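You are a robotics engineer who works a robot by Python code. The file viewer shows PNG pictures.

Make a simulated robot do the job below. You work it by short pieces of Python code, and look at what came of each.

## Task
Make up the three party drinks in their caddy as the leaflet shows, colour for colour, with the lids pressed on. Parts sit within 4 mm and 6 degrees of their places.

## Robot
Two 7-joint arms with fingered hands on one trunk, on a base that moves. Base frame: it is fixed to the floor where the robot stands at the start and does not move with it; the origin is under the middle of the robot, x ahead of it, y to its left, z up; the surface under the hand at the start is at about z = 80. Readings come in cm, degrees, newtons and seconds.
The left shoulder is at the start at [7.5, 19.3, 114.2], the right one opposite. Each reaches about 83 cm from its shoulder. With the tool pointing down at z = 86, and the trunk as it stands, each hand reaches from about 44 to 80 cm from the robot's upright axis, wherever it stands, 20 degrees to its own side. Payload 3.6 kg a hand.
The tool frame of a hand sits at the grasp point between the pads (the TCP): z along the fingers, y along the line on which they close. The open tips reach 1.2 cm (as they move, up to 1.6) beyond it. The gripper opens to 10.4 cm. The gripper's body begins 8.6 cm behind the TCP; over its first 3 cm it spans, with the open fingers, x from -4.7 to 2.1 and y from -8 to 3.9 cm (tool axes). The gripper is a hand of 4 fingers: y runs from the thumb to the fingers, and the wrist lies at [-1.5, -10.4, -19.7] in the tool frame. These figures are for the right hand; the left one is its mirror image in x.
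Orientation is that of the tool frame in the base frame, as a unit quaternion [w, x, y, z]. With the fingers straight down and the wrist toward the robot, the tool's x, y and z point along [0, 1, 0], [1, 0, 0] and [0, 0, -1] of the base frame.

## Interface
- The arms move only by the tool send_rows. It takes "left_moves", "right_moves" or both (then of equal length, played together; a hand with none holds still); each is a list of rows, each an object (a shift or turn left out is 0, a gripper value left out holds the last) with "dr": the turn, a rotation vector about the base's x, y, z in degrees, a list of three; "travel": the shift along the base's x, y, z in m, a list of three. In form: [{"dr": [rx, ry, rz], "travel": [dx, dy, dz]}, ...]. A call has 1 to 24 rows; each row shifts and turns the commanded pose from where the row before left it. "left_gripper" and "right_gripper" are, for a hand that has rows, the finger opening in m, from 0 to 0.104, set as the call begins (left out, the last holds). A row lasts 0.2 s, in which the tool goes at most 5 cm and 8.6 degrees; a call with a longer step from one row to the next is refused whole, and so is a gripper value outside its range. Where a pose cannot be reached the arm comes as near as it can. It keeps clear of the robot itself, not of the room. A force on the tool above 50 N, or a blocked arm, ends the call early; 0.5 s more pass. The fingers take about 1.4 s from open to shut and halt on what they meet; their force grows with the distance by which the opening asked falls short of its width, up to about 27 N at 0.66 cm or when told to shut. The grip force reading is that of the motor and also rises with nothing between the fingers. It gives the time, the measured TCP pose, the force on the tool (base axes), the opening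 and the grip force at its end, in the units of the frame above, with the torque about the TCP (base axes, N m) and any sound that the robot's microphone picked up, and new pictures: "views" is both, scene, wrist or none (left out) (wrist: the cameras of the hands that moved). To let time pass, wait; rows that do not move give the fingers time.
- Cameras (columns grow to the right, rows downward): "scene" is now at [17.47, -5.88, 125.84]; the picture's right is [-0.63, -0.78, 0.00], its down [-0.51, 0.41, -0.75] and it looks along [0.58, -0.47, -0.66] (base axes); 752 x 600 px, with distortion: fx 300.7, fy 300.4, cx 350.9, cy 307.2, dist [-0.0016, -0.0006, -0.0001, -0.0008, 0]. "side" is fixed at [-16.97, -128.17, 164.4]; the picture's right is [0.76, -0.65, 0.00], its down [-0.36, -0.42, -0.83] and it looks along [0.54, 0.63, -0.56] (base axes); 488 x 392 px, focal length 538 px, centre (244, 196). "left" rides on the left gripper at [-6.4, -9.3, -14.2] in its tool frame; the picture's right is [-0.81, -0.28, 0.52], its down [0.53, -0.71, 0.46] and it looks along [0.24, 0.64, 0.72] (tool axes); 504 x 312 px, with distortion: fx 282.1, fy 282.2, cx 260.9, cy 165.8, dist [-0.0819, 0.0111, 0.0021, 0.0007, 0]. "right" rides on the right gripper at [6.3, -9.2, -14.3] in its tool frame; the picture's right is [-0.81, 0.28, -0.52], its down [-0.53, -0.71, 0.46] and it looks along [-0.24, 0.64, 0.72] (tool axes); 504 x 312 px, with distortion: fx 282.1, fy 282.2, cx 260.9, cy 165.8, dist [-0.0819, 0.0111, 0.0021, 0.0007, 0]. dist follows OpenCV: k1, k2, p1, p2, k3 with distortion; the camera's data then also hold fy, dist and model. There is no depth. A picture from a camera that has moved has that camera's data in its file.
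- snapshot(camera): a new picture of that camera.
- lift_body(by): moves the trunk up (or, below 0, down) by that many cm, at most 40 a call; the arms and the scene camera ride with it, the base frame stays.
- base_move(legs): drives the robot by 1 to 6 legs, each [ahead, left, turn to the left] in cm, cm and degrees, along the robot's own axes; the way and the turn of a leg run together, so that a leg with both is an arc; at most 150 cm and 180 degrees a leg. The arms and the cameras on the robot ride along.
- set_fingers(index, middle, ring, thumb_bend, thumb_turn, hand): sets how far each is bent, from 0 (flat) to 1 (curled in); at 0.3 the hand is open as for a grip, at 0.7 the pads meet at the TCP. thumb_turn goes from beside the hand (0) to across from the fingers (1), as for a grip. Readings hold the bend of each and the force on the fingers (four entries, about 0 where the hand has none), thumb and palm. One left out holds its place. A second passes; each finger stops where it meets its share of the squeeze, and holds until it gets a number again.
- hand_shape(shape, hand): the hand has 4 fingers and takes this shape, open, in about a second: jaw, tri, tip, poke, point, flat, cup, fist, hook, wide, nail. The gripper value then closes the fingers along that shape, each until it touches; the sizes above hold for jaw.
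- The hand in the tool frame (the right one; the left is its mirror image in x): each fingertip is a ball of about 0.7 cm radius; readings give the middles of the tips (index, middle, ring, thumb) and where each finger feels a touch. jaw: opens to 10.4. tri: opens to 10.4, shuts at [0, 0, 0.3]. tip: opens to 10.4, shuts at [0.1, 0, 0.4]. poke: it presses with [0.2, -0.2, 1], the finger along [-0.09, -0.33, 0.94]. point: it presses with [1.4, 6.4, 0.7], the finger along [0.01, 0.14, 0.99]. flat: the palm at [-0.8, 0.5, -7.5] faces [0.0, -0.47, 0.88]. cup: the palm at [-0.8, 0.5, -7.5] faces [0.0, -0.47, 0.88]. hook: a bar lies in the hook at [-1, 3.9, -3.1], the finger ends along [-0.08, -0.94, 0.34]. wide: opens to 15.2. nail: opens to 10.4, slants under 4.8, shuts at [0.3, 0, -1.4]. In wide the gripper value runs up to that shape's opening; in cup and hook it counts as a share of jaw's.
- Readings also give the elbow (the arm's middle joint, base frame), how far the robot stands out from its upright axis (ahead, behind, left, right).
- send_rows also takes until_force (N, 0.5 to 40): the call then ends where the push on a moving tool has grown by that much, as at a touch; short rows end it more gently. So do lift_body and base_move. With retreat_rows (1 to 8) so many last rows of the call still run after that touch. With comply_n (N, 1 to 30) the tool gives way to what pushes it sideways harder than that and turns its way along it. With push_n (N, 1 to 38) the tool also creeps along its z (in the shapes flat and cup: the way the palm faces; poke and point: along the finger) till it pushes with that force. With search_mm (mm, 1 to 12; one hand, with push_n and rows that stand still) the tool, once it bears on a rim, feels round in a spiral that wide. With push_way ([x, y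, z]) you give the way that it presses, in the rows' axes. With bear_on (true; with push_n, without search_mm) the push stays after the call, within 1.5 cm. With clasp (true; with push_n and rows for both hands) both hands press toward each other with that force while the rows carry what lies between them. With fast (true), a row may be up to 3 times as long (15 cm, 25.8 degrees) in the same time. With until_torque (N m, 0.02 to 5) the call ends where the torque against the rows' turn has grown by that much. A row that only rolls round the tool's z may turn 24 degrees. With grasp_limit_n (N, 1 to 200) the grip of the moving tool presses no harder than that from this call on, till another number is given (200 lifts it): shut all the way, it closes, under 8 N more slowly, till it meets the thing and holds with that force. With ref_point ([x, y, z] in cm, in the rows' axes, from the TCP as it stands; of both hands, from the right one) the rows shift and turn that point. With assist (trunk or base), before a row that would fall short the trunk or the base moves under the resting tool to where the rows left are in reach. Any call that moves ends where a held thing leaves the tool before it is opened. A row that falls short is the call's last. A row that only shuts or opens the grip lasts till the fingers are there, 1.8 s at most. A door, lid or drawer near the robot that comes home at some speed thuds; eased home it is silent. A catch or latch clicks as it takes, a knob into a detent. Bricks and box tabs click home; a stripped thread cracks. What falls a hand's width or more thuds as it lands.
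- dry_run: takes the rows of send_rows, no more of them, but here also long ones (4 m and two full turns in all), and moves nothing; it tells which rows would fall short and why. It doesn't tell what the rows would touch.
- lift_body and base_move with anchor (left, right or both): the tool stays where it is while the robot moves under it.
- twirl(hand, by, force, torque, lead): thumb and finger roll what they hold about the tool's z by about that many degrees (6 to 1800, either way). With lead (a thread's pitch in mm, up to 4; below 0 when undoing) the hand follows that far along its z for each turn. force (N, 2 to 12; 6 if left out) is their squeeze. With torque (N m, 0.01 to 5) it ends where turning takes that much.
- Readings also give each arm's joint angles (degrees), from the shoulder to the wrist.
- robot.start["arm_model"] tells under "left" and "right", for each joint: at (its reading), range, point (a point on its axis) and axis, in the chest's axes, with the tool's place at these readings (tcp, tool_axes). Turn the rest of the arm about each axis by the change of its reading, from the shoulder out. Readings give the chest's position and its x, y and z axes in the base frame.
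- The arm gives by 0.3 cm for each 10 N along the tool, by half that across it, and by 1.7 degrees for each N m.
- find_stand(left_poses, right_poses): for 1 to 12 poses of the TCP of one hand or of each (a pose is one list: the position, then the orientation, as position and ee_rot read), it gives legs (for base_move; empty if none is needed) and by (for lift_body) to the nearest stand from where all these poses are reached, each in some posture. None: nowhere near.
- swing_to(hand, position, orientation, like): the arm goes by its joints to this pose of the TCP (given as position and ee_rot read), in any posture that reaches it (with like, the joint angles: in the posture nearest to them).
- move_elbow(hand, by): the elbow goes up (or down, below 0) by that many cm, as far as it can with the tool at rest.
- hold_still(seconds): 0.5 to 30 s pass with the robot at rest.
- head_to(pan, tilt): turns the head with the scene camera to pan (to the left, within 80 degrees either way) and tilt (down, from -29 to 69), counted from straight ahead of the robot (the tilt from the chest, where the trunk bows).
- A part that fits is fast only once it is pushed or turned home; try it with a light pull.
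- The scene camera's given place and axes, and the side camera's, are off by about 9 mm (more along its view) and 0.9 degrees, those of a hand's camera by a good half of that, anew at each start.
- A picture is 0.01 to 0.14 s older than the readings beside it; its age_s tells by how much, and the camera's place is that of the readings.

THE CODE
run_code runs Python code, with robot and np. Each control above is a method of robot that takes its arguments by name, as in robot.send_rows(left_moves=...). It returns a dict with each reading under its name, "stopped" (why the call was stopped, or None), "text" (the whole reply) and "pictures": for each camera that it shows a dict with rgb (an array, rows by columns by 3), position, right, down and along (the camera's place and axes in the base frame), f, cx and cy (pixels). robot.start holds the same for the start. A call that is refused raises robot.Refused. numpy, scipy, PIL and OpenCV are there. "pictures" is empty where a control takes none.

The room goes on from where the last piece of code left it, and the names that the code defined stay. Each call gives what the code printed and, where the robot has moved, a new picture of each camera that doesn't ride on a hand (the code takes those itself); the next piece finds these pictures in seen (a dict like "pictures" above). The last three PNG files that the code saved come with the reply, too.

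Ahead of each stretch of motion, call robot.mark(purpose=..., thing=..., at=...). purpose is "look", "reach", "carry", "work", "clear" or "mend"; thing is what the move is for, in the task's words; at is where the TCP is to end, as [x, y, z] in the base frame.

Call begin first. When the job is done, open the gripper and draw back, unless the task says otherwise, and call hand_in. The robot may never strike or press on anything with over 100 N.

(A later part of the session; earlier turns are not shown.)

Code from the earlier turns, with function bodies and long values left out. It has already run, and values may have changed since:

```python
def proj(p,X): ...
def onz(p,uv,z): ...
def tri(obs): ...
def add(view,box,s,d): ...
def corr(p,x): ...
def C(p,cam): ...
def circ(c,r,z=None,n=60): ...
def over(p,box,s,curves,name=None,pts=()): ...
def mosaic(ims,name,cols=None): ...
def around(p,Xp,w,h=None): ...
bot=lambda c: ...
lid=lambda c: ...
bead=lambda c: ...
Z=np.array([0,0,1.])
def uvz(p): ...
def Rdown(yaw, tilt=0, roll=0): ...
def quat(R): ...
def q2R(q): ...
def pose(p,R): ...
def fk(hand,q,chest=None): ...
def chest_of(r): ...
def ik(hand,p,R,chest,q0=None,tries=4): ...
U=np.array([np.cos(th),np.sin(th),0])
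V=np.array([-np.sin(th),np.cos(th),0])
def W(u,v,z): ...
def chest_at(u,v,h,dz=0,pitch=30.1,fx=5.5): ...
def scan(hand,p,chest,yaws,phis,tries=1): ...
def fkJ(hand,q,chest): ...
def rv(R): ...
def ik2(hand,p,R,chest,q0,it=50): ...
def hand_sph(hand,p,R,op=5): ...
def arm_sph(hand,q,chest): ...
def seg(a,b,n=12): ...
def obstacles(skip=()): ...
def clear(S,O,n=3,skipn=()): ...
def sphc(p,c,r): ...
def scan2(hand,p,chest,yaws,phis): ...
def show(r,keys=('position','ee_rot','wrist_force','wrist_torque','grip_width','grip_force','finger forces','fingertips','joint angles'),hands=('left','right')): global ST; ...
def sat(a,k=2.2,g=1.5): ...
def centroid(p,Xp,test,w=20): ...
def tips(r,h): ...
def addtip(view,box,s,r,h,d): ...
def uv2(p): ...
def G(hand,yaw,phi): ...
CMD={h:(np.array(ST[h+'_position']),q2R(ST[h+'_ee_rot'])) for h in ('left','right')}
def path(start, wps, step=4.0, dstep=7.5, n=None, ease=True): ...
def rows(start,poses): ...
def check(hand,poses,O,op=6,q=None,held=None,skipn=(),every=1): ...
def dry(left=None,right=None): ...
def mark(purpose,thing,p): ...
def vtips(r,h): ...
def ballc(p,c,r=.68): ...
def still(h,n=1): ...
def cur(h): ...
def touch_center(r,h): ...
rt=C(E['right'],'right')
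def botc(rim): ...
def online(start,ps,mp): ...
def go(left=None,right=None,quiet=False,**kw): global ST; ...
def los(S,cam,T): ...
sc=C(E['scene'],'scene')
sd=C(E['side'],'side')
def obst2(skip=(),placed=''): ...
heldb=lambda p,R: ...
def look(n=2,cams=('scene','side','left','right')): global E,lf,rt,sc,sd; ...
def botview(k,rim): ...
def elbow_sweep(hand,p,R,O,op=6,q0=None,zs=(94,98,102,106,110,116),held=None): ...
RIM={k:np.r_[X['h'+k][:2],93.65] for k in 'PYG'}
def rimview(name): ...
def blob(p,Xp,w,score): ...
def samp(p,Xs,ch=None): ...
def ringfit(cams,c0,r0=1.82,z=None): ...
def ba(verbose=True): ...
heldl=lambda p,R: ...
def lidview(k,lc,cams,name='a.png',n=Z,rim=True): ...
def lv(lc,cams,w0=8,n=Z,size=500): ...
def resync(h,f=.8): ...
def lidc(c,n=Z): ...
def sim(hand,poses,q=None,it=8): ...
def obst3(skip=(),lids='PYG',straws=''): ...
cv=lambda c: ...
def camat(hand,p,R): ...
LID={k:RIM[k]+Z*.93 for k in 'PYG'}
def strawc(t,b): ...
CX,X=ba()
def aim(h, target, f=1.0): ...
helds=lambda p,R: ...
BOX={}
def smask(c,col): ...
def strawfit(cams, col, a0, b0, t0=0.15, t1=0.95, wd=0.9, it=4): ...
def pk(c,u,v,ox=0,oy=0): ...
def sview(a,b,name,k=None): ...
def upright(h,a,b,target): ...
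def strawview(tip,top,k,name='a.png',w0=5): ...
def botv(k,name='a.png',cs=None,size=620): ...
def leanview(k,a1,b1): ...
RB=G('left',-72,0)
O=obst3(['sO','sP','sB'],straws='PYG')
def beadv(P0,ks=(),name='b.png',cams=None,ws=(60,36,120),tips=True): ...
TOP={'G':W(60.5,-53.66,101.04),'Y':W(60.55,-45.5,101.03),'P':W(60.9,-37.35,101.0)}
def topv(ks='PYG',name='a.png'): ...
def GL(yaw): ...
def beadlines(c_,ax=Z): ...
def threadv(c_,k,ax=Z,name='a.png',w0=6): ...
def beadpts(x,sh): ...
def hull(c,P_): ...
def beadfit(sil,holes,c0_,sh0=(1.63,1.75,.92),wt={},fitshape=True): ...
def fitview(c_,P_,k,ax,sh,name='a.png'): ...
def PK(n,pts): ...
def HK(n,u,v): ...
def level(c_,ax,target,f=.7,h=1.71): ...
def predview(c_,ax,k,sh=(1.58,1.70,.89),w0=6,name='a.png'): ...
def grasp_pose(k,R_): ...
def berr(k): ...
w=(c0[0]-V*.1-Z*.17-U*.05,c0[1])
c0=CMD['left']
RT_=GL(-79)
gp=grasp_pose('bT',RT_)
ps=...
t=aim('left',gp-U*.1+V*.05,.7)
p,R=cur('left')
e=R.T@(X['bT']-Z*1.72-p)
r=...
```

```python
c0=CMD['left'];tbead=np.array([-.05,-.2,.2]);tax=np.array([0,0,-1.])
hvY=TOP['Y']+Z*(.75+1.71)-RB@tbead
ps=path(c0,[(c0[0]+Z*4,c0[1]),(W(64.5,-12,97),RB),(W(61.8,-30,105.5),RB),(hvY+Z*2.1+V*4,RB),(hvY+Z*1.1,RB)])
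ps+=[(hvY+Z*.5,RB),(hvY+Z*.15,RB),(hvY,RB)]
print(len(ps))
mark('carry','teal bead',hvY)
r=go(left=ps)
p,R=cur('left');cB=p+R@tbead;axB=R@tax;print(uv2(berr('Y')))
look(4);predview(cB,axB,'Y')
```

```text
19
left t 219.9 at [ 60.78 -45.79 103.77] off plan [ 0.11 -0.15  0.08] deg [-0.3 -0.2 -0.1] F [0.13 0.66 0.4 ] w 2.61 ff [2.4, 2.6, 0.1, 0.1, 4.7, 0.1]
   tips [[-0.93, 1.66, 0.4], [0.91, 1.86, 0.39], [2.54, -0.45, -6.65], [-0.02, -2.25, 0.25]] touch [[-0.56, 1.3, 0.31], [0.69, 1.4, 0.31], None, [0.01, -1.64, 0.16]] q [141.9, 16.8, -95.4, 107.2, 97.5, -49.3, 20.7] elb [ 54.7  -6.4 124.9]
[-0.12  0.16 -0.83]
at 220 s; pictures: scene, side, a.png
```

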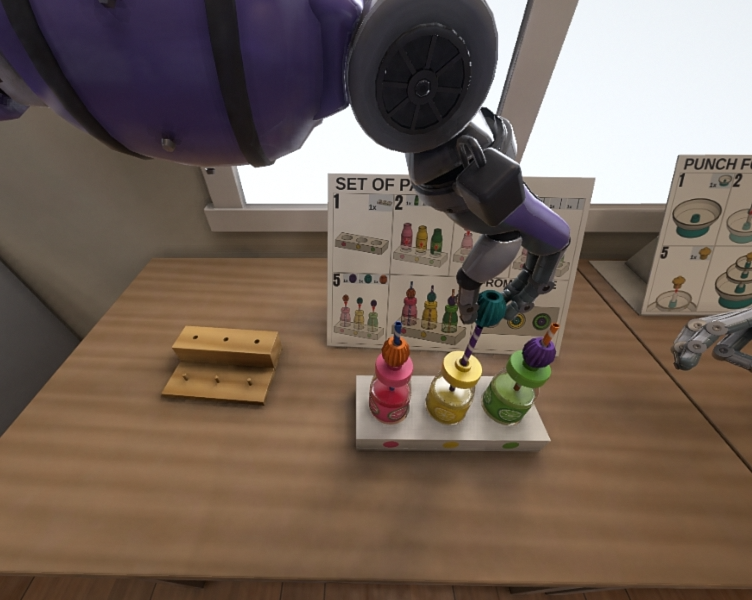

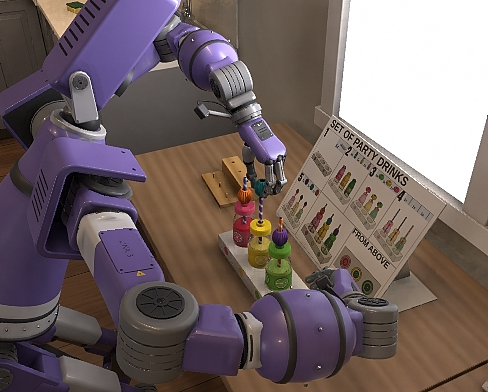

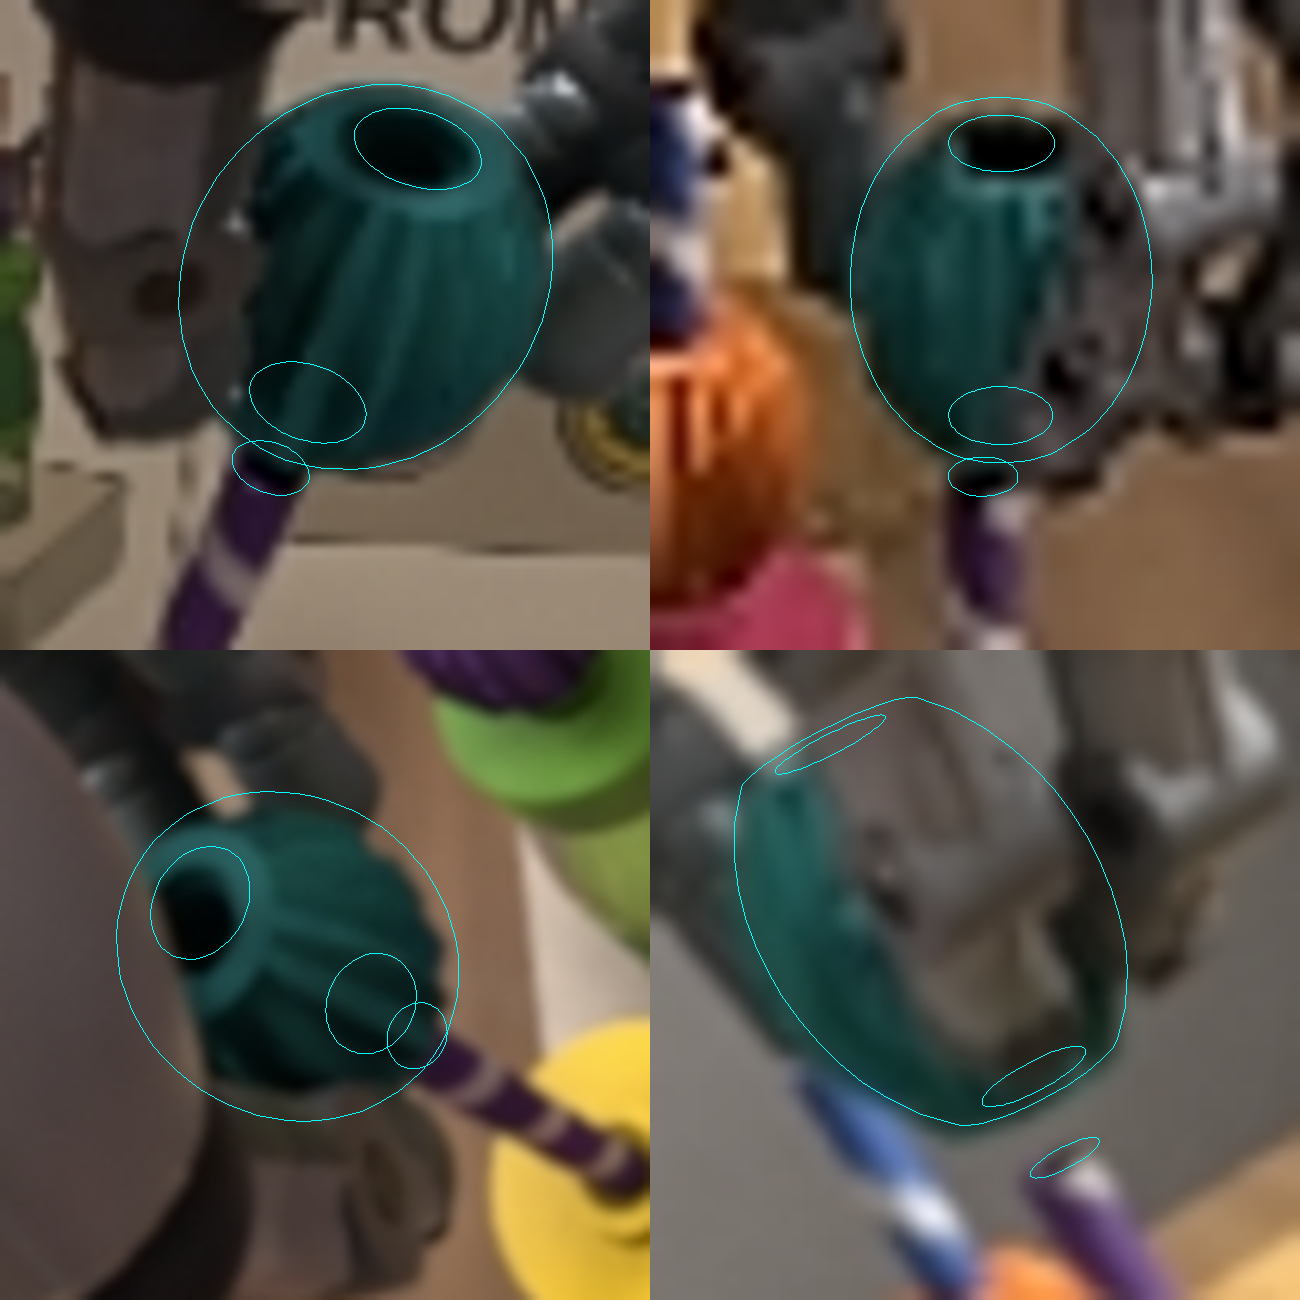

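```python
p,R=cur('left');tbead=tbead+R.T@(V*.05)
e=berr('Y');w=(CMD['left'][0]+e+Z*.3,CMD['left'][1])
mark('carry','teal bead',w[0])
r=go(left=[(w[0]+Z*.25,w[1]),w],quiet=True)
print(uv2(berr('Y')))
p,R=cur('left');cB=p+R@tbead;axB=R@tax
look(4);predview(cB,axB,'Y')
```

```text
left t 220.6 at [ 60.52 -45.51 103.17] off plan [-0.03  0.03  0.01] deg [-0.3 -0.1 -0.1] F [ 0.28 -0.65  0.5 ] w 2.61 ff [2.4, 2.6, 0.1, 0.0, 4.7, 0.1]
[ 0.14 -0.17 -0.23]
at 221 s; pictures: scene, side, a.png
```

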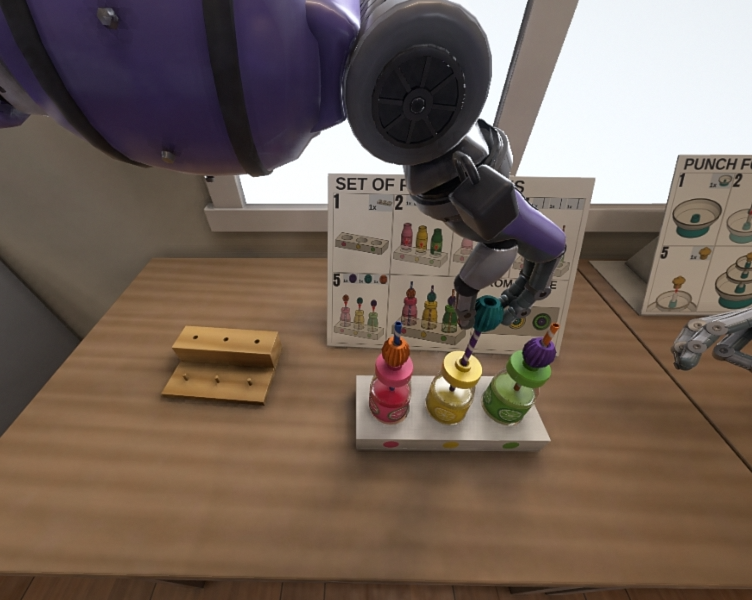

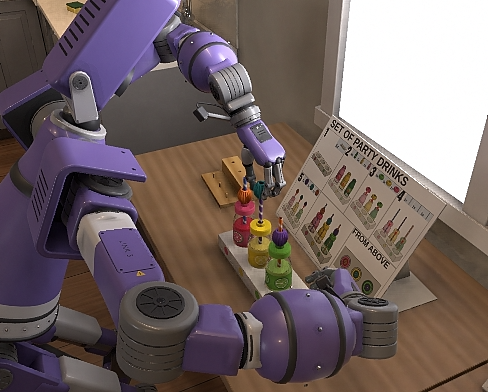

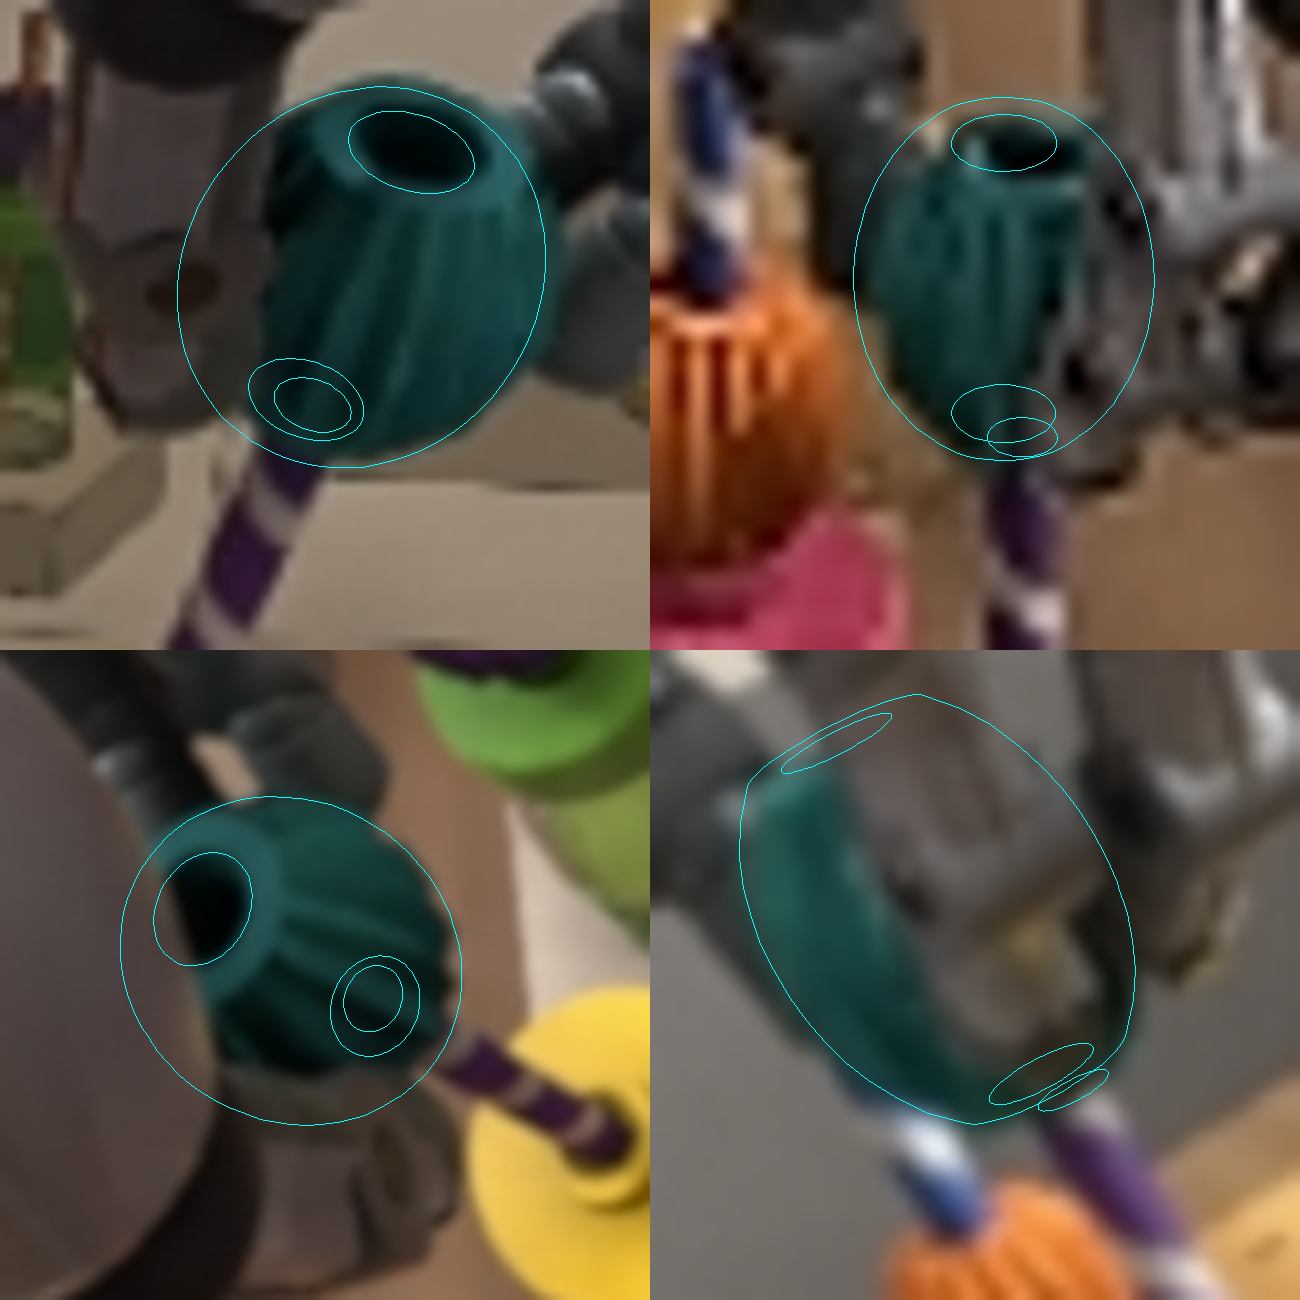

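```python
w=(CMD['left'][0]+U*.02,CMD['left'][1])
mark('carry','teal bead',w[0]-Z*2.6)
r=go(left=[(w[0]-Z*z,w[1]) for z in (.15,.3,.45,.6,.8,1.05,1.4,1.8,2.2,2.6)],until_force=1.2)
print(uv2(berr('Y')))
p,R=cur('left');cB=p+R@tbead;axB=R@tax
look(3);predview(cB,axB,'Y',w0=7.5)
```

```text
left t 223.0 at [ 60.78 -45.43 100.65] off plan [0.21 0.11 0.09] deg [-0.3 -0.2 -0.1] F [ 0.01 -0.41  0.2 ] w 2.58 ff [2.1, 2.2, 0.1, 0.1, 3.9, 0.1]
   tips [[-0.93, 1.66, 0.4], [0.91, 1.86, 0.39], [2.47, -0.56, -6.35], [-0.02, -2.25, 0.25]] touch [[-0.62, 1.32, 0.29], [0.64, 1.4, 0.25], None, [0.08, -1.68, 0.23]] q [139.1, 17.3, -98.0, 109.2, 92.4, -46.9, 22.9] elb [ 55.5  -6.1 123.3]
[-0.12 -0.26  2.29]
at 223 s; pictures: scene, side, a.png
```

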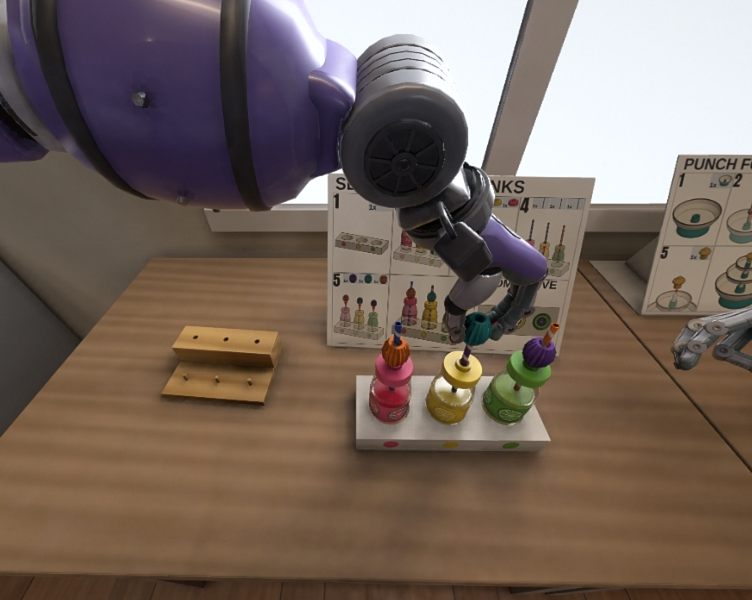

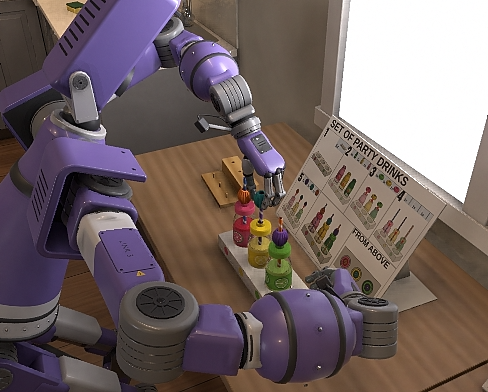

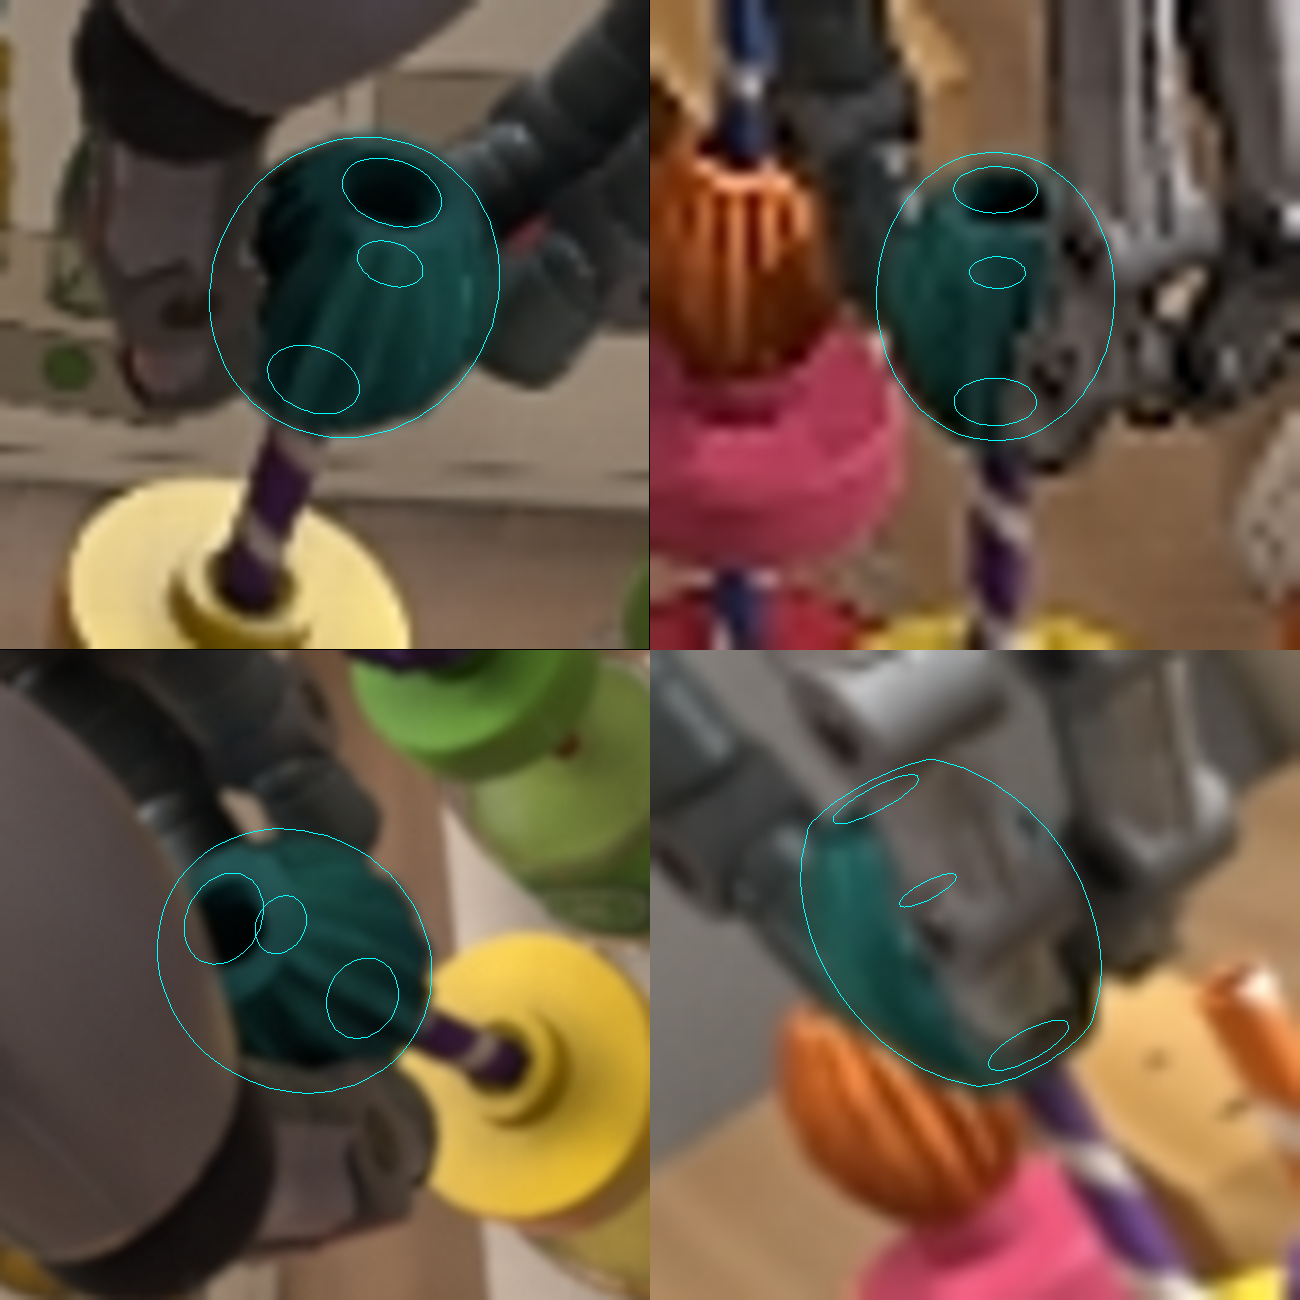

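```python
w=(CMD['left'][0]-V*.17-U*.08,CMD['left'][1])
mark('carry','teal bead',w[0]-Z*4.25)
r=go(left=[(w[0]-Z*z,w[1]) for z in (.5,1,1.5,2,2.5,3,3.4,3.75,4.0,4.15,4.25)],until_force=1.5)
p,R=cur('left');cB=p+R@tbead;axB=R@tax;print(uv2(cB-axB*1.71),uv2(LID['Y']))
look(3);predview(cB,axB,'Y',w0=8.5)
```

```text
left t 226.0 at [ 60.61 -45.78  96.4 ] off plan [ 0.12 -0.07  0.09] deg [-0.3 -0.2 -0.1] F [0.21 0.37 0.3 ] w 2.59 ff [2.0, 2.3, 0.0, 0.0, 4.1, 0.0]
   tips [[-0.93, 1.66, 0.4], [0.91, 1.86, 0.39], [2.47, -0.56, -6.35], [-0.02, -2.25, 0.25]] touch [[-0.54, 1.32, 0.25], [0.72, 1.45, 0.27], None, [0.14, -1.7, 0.3]] q [135.4, 16.1, -102.1, 110.2, 84.9, -43.1, 26.8] elb [ 56.2  -7.2 121.5]
   ["stopped in row 11 (left hand): the force on the tool changed by as much as was asked; the commanded pose now lies on the row's line, as far along as the tool got"]
[ 60.51 -45.56  94.49] [ 60.58 -45.44  94.53]
at 226 s; pictures: scene, side, a.png
```

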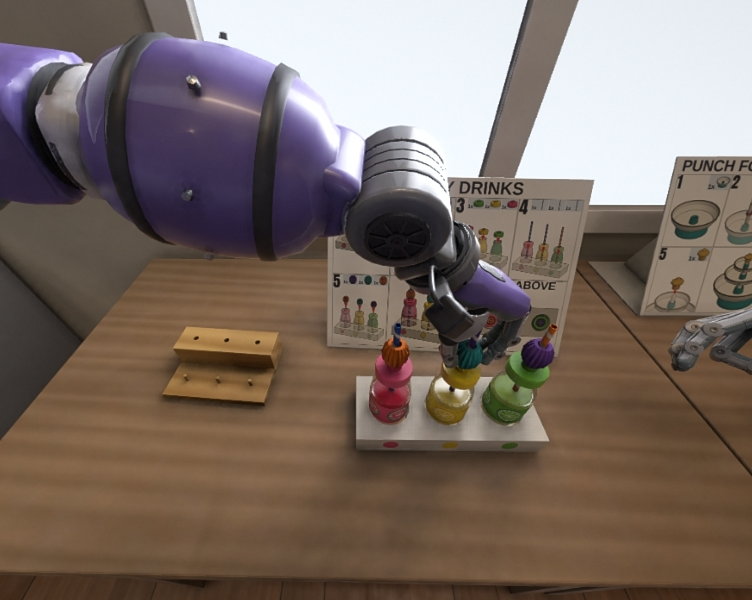

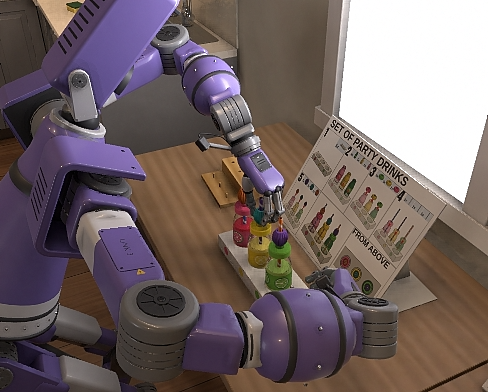

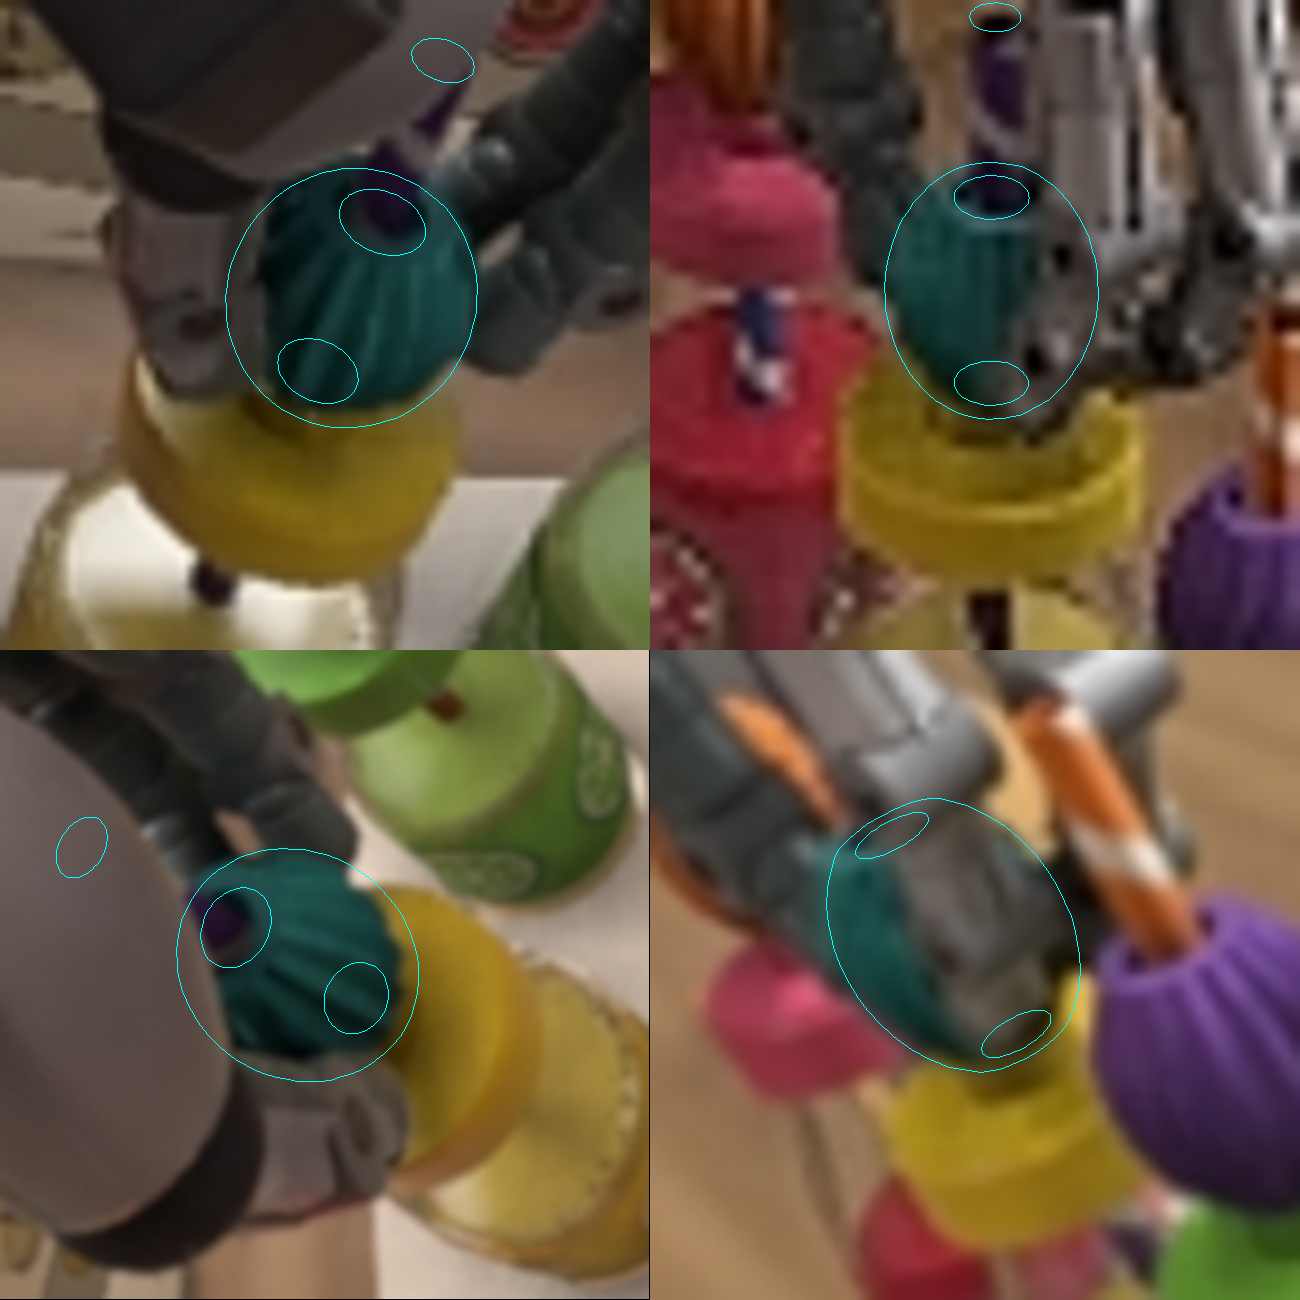

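```python
c0=CMD['left'];end=W(57,-12,105)
mark('clear','teal bead',end)
r=go(left=still('left',2),left_gripper=.041)
ps=path(c0,[(c0[0]+Z*3,c0[1]),(c0[0]+Z*7.3,c0[1]),(W(60.3,-39,106),RB),(W(58.5,-25,106.5),GL(-66)),(end,GL(-58))])
if max(r['left_finger forces'])<.8:
    r=go(left=ps)
look(6)
ims=[]
for c,w_,h_ in ((sc,230,160),(sd,126,126),(rt,200,200)):
    bb=around(c,LID['Y']-Z*2.5,w_,h_);s=760/h_;BOX[id(c)]=(bb,s);ims.append(over(c,bb,s,[]))
mosaic(ims[:1]+ims[1:2],'b.png');mosaic(ims[2:],'c.png')
botv('Y')
```

```text
left t 227.5 at [ 60.62 -45.78  96.38] off plan [ 0.13 -0.07 -0.02] deg [-0.3 -0.2 -0.1] F [-0.03 -0.18  0.22] w 4.04 ff [0.1, 0.0, 0.0, 0.1, 0.0, 0.0]
   tips [[-0.88, 2.74, 0.39], [0.99, 2.85, 0.39], [2.53, -0.64, -5.58], [-0.01, -2.86, 0.34]] touch None q [135.3, 16.1, -102.1, 110.2, 84.9, -43.1, 26.8] elb [ 56.2  -7.2 121.5]
left t 230.5 at [ 56.83 -11.84 105.01] off plan [-0.17  0.16  0.01] deg [-0.3 -0.4 -0.2] F [-0.02 -1.04 -0.6 ] w 4.02 ff [0.1, 0.1, 0.0, 0.0, 0.0, 0.1]
   tips [[-0.88, 2.74, 0.39], [0.99, 2.85, 0.39], [2.53, -0.64, -5.58], [-0.01, -2.86, 0.34]] touch None q [142.6, 82.1, -90.7, 131.0, 111.9, -67.0, -8.5] elb [ 32.8  17.4 116.7]
at 231 s; pictures: scene, side, c.png, a.png
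```

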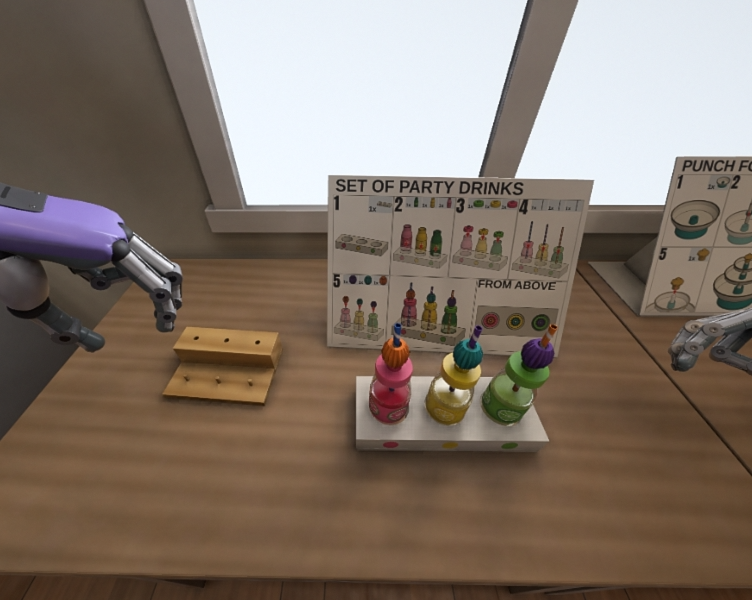

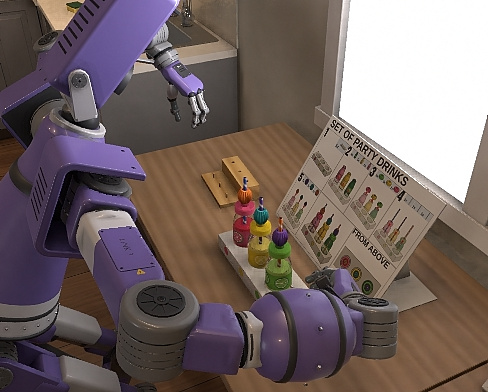

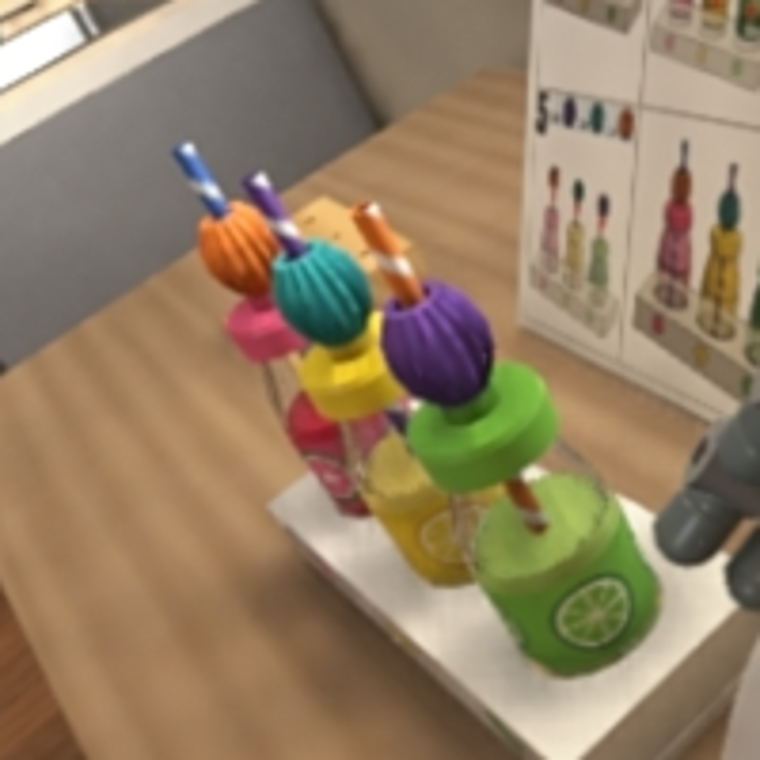

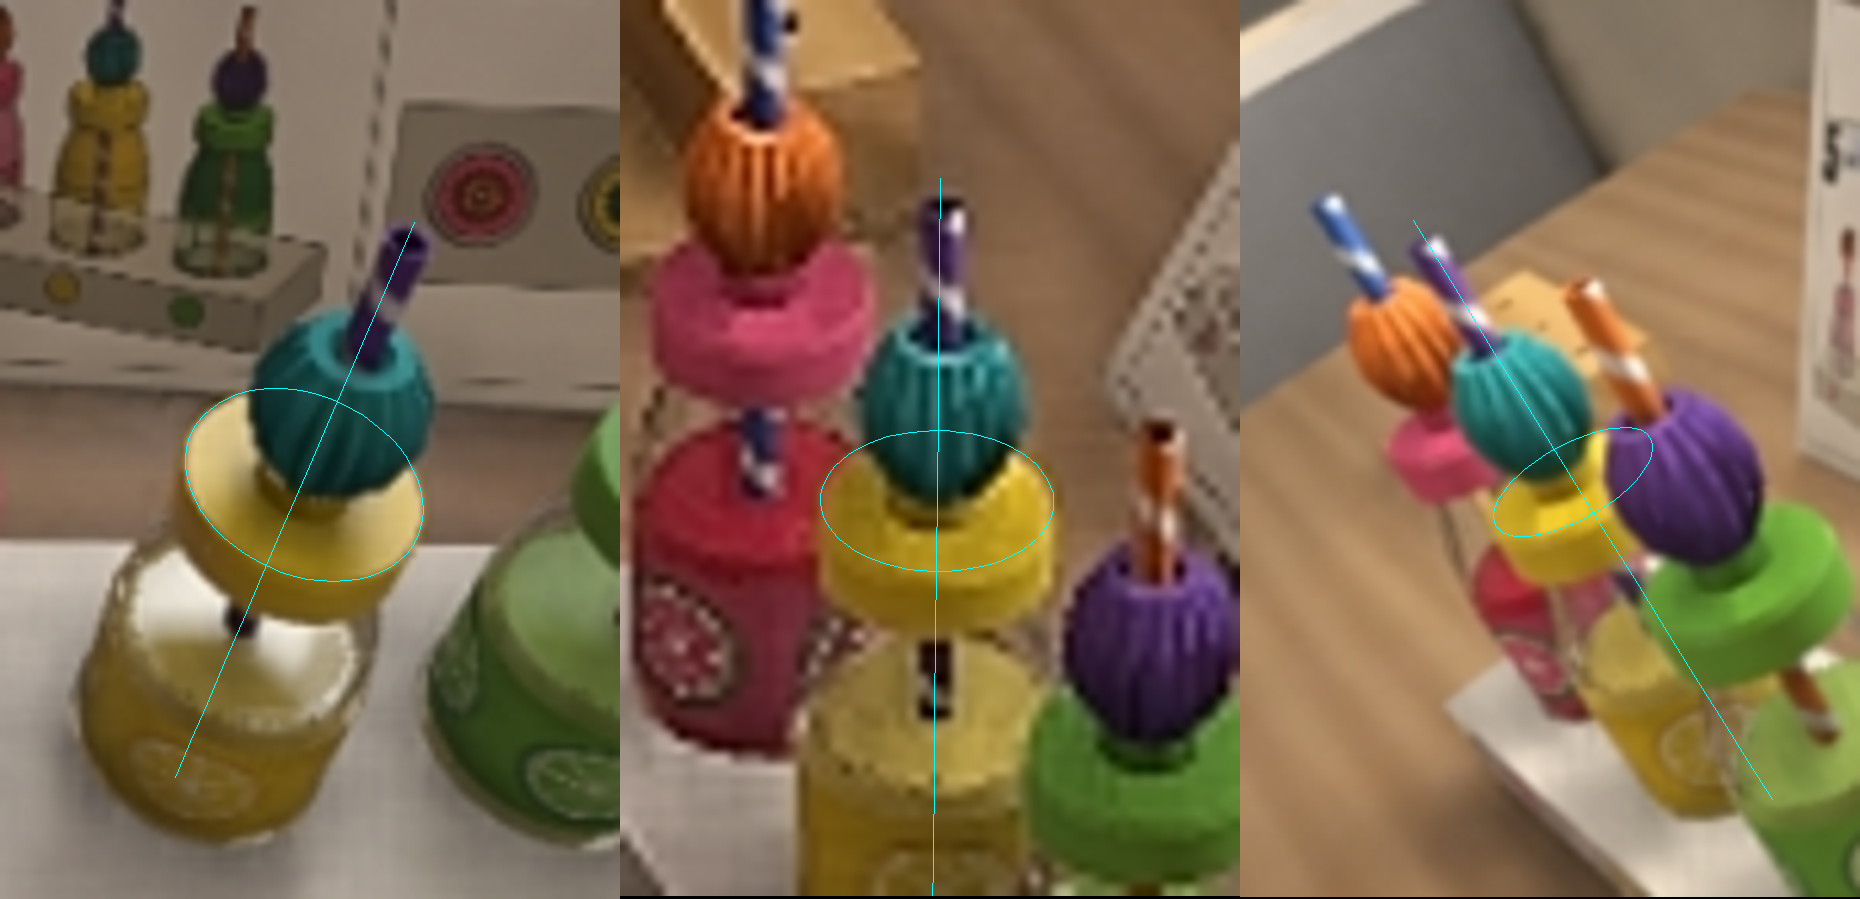

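```python
look(8)
ims=[]
for k in 'PYG':
    for c,w_ in ((sc,80),(sd,44)):
        bb=around(c,LID[k]+Z*1.2,w_,int(w_*1.6));s=320/w_;BOX[(k,id(c))]=(bb,s)
        ims.append(over(c,bb,s,[circ(LID[k]+Z*6.5,.37),circ(LID[k]+Z*3.42,.55),circ(LID[k]+Z*1.71,1.6),seg(LID[k]-Z*13,LID[k]+Z*6.5)]))
mosaic(ims,'a.png',6)
from PIL import Image
im=Image.fromarray(np.clip(sc['rgb'],0,255).astype('uint8')).crop((320,170,600,460)).resize((1400,1450),Image.LANCZOS);im.save('c.png')
```

```text
at 231 s; pictures: a.png, c.png
```

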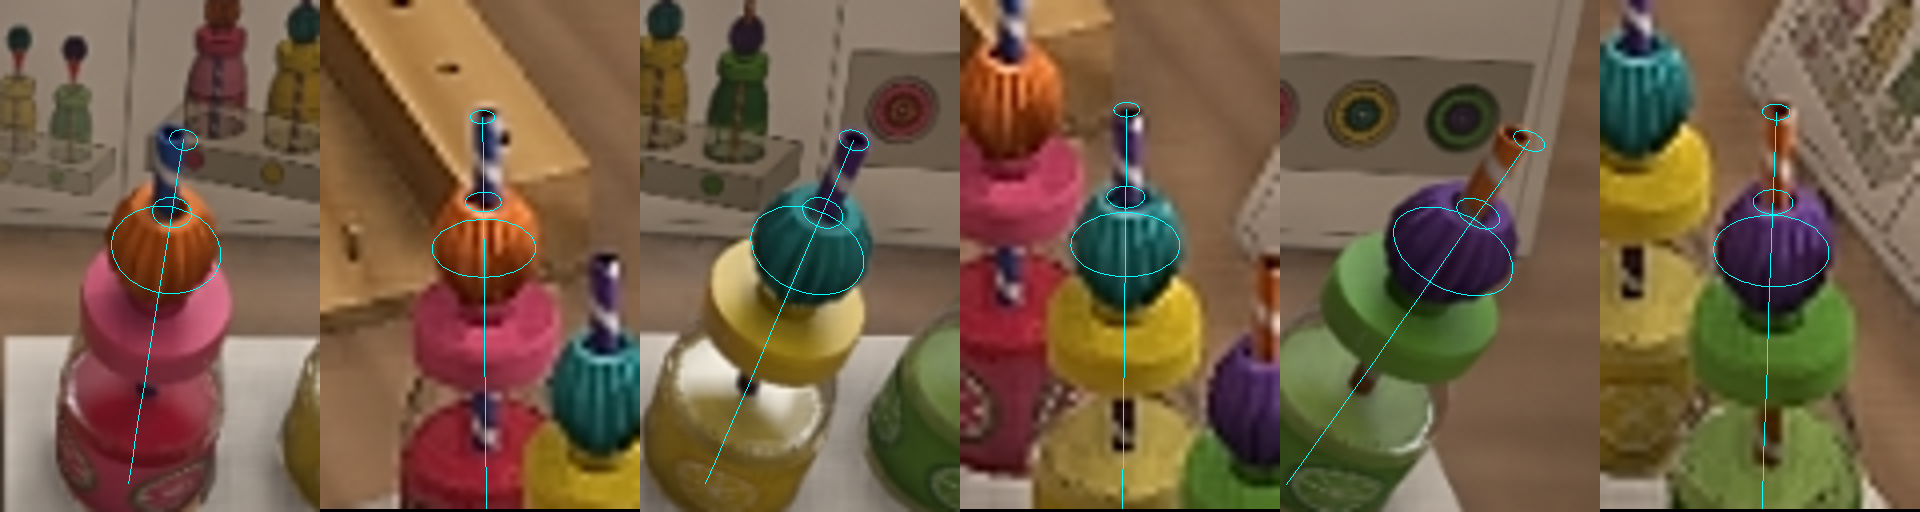

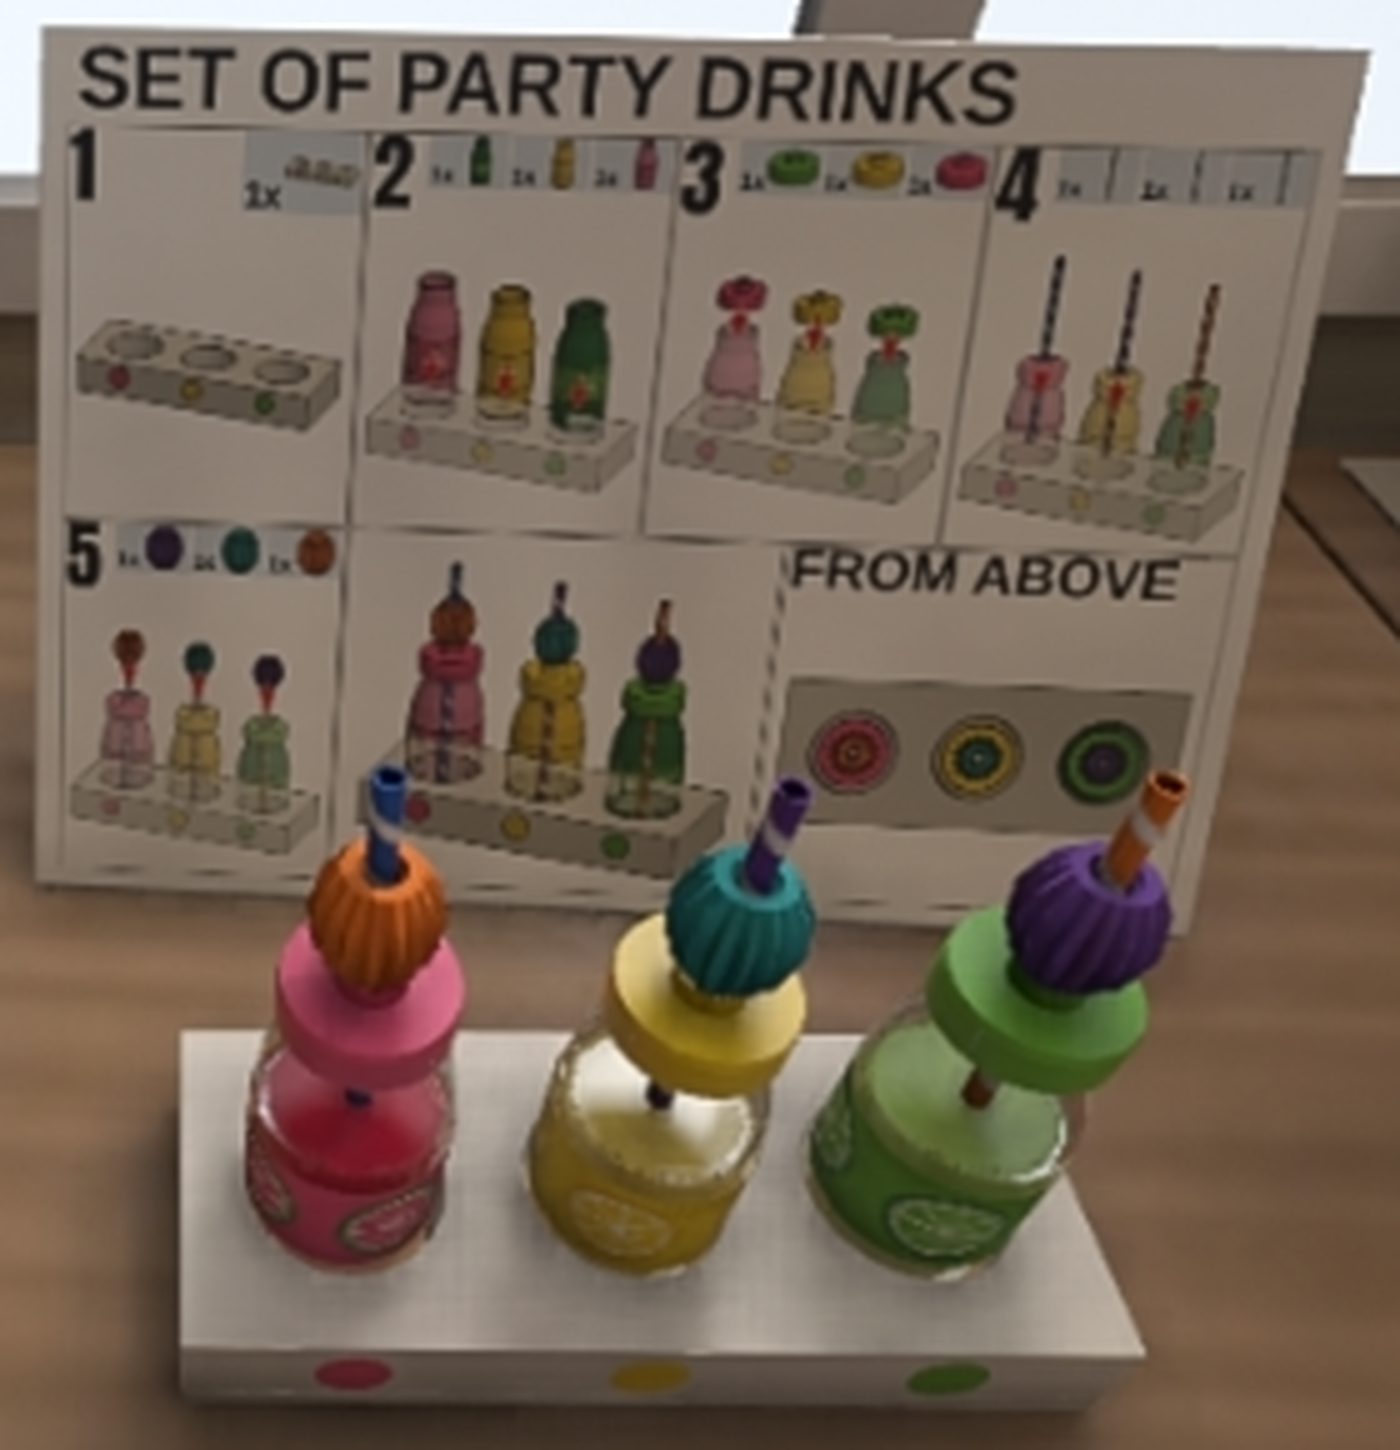

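```python
def zoomk(k,name):
    ims=[]
    for c,w_ in ((sc,62),(sd,40),(rt,84)):
        bb=around(c,LID[k]-Z*.3,w_,int(w_*1.9));s=640/w_;BOX[(k,id(c))]=(bb,s)
        ims.append(over(c,bb,s,[circ(LID[k]+Z*6.5,.37),circ(LID[k]-Z*.58,2.28),circ(LID[k]-Z*2.2,2.28),seg(LID[k]-Z*13,LID[k]+Z*6.5)]))
    mosaic(ims,name)
zoomk('P','a.png');zoomk('G','b.png');zoomk('Y','c.png')
print({k:uv2(v) for k,v in RIM.items()})
```

```text
{'P': array([ 60.61, -37.22,  93.55]), 'Y': array([ 60.54, -45.46,  93.57]), 'G': array([ 60.61, -53.88,  93.55])}
at 231 s; pictures: a.png, b.png, c.png
```

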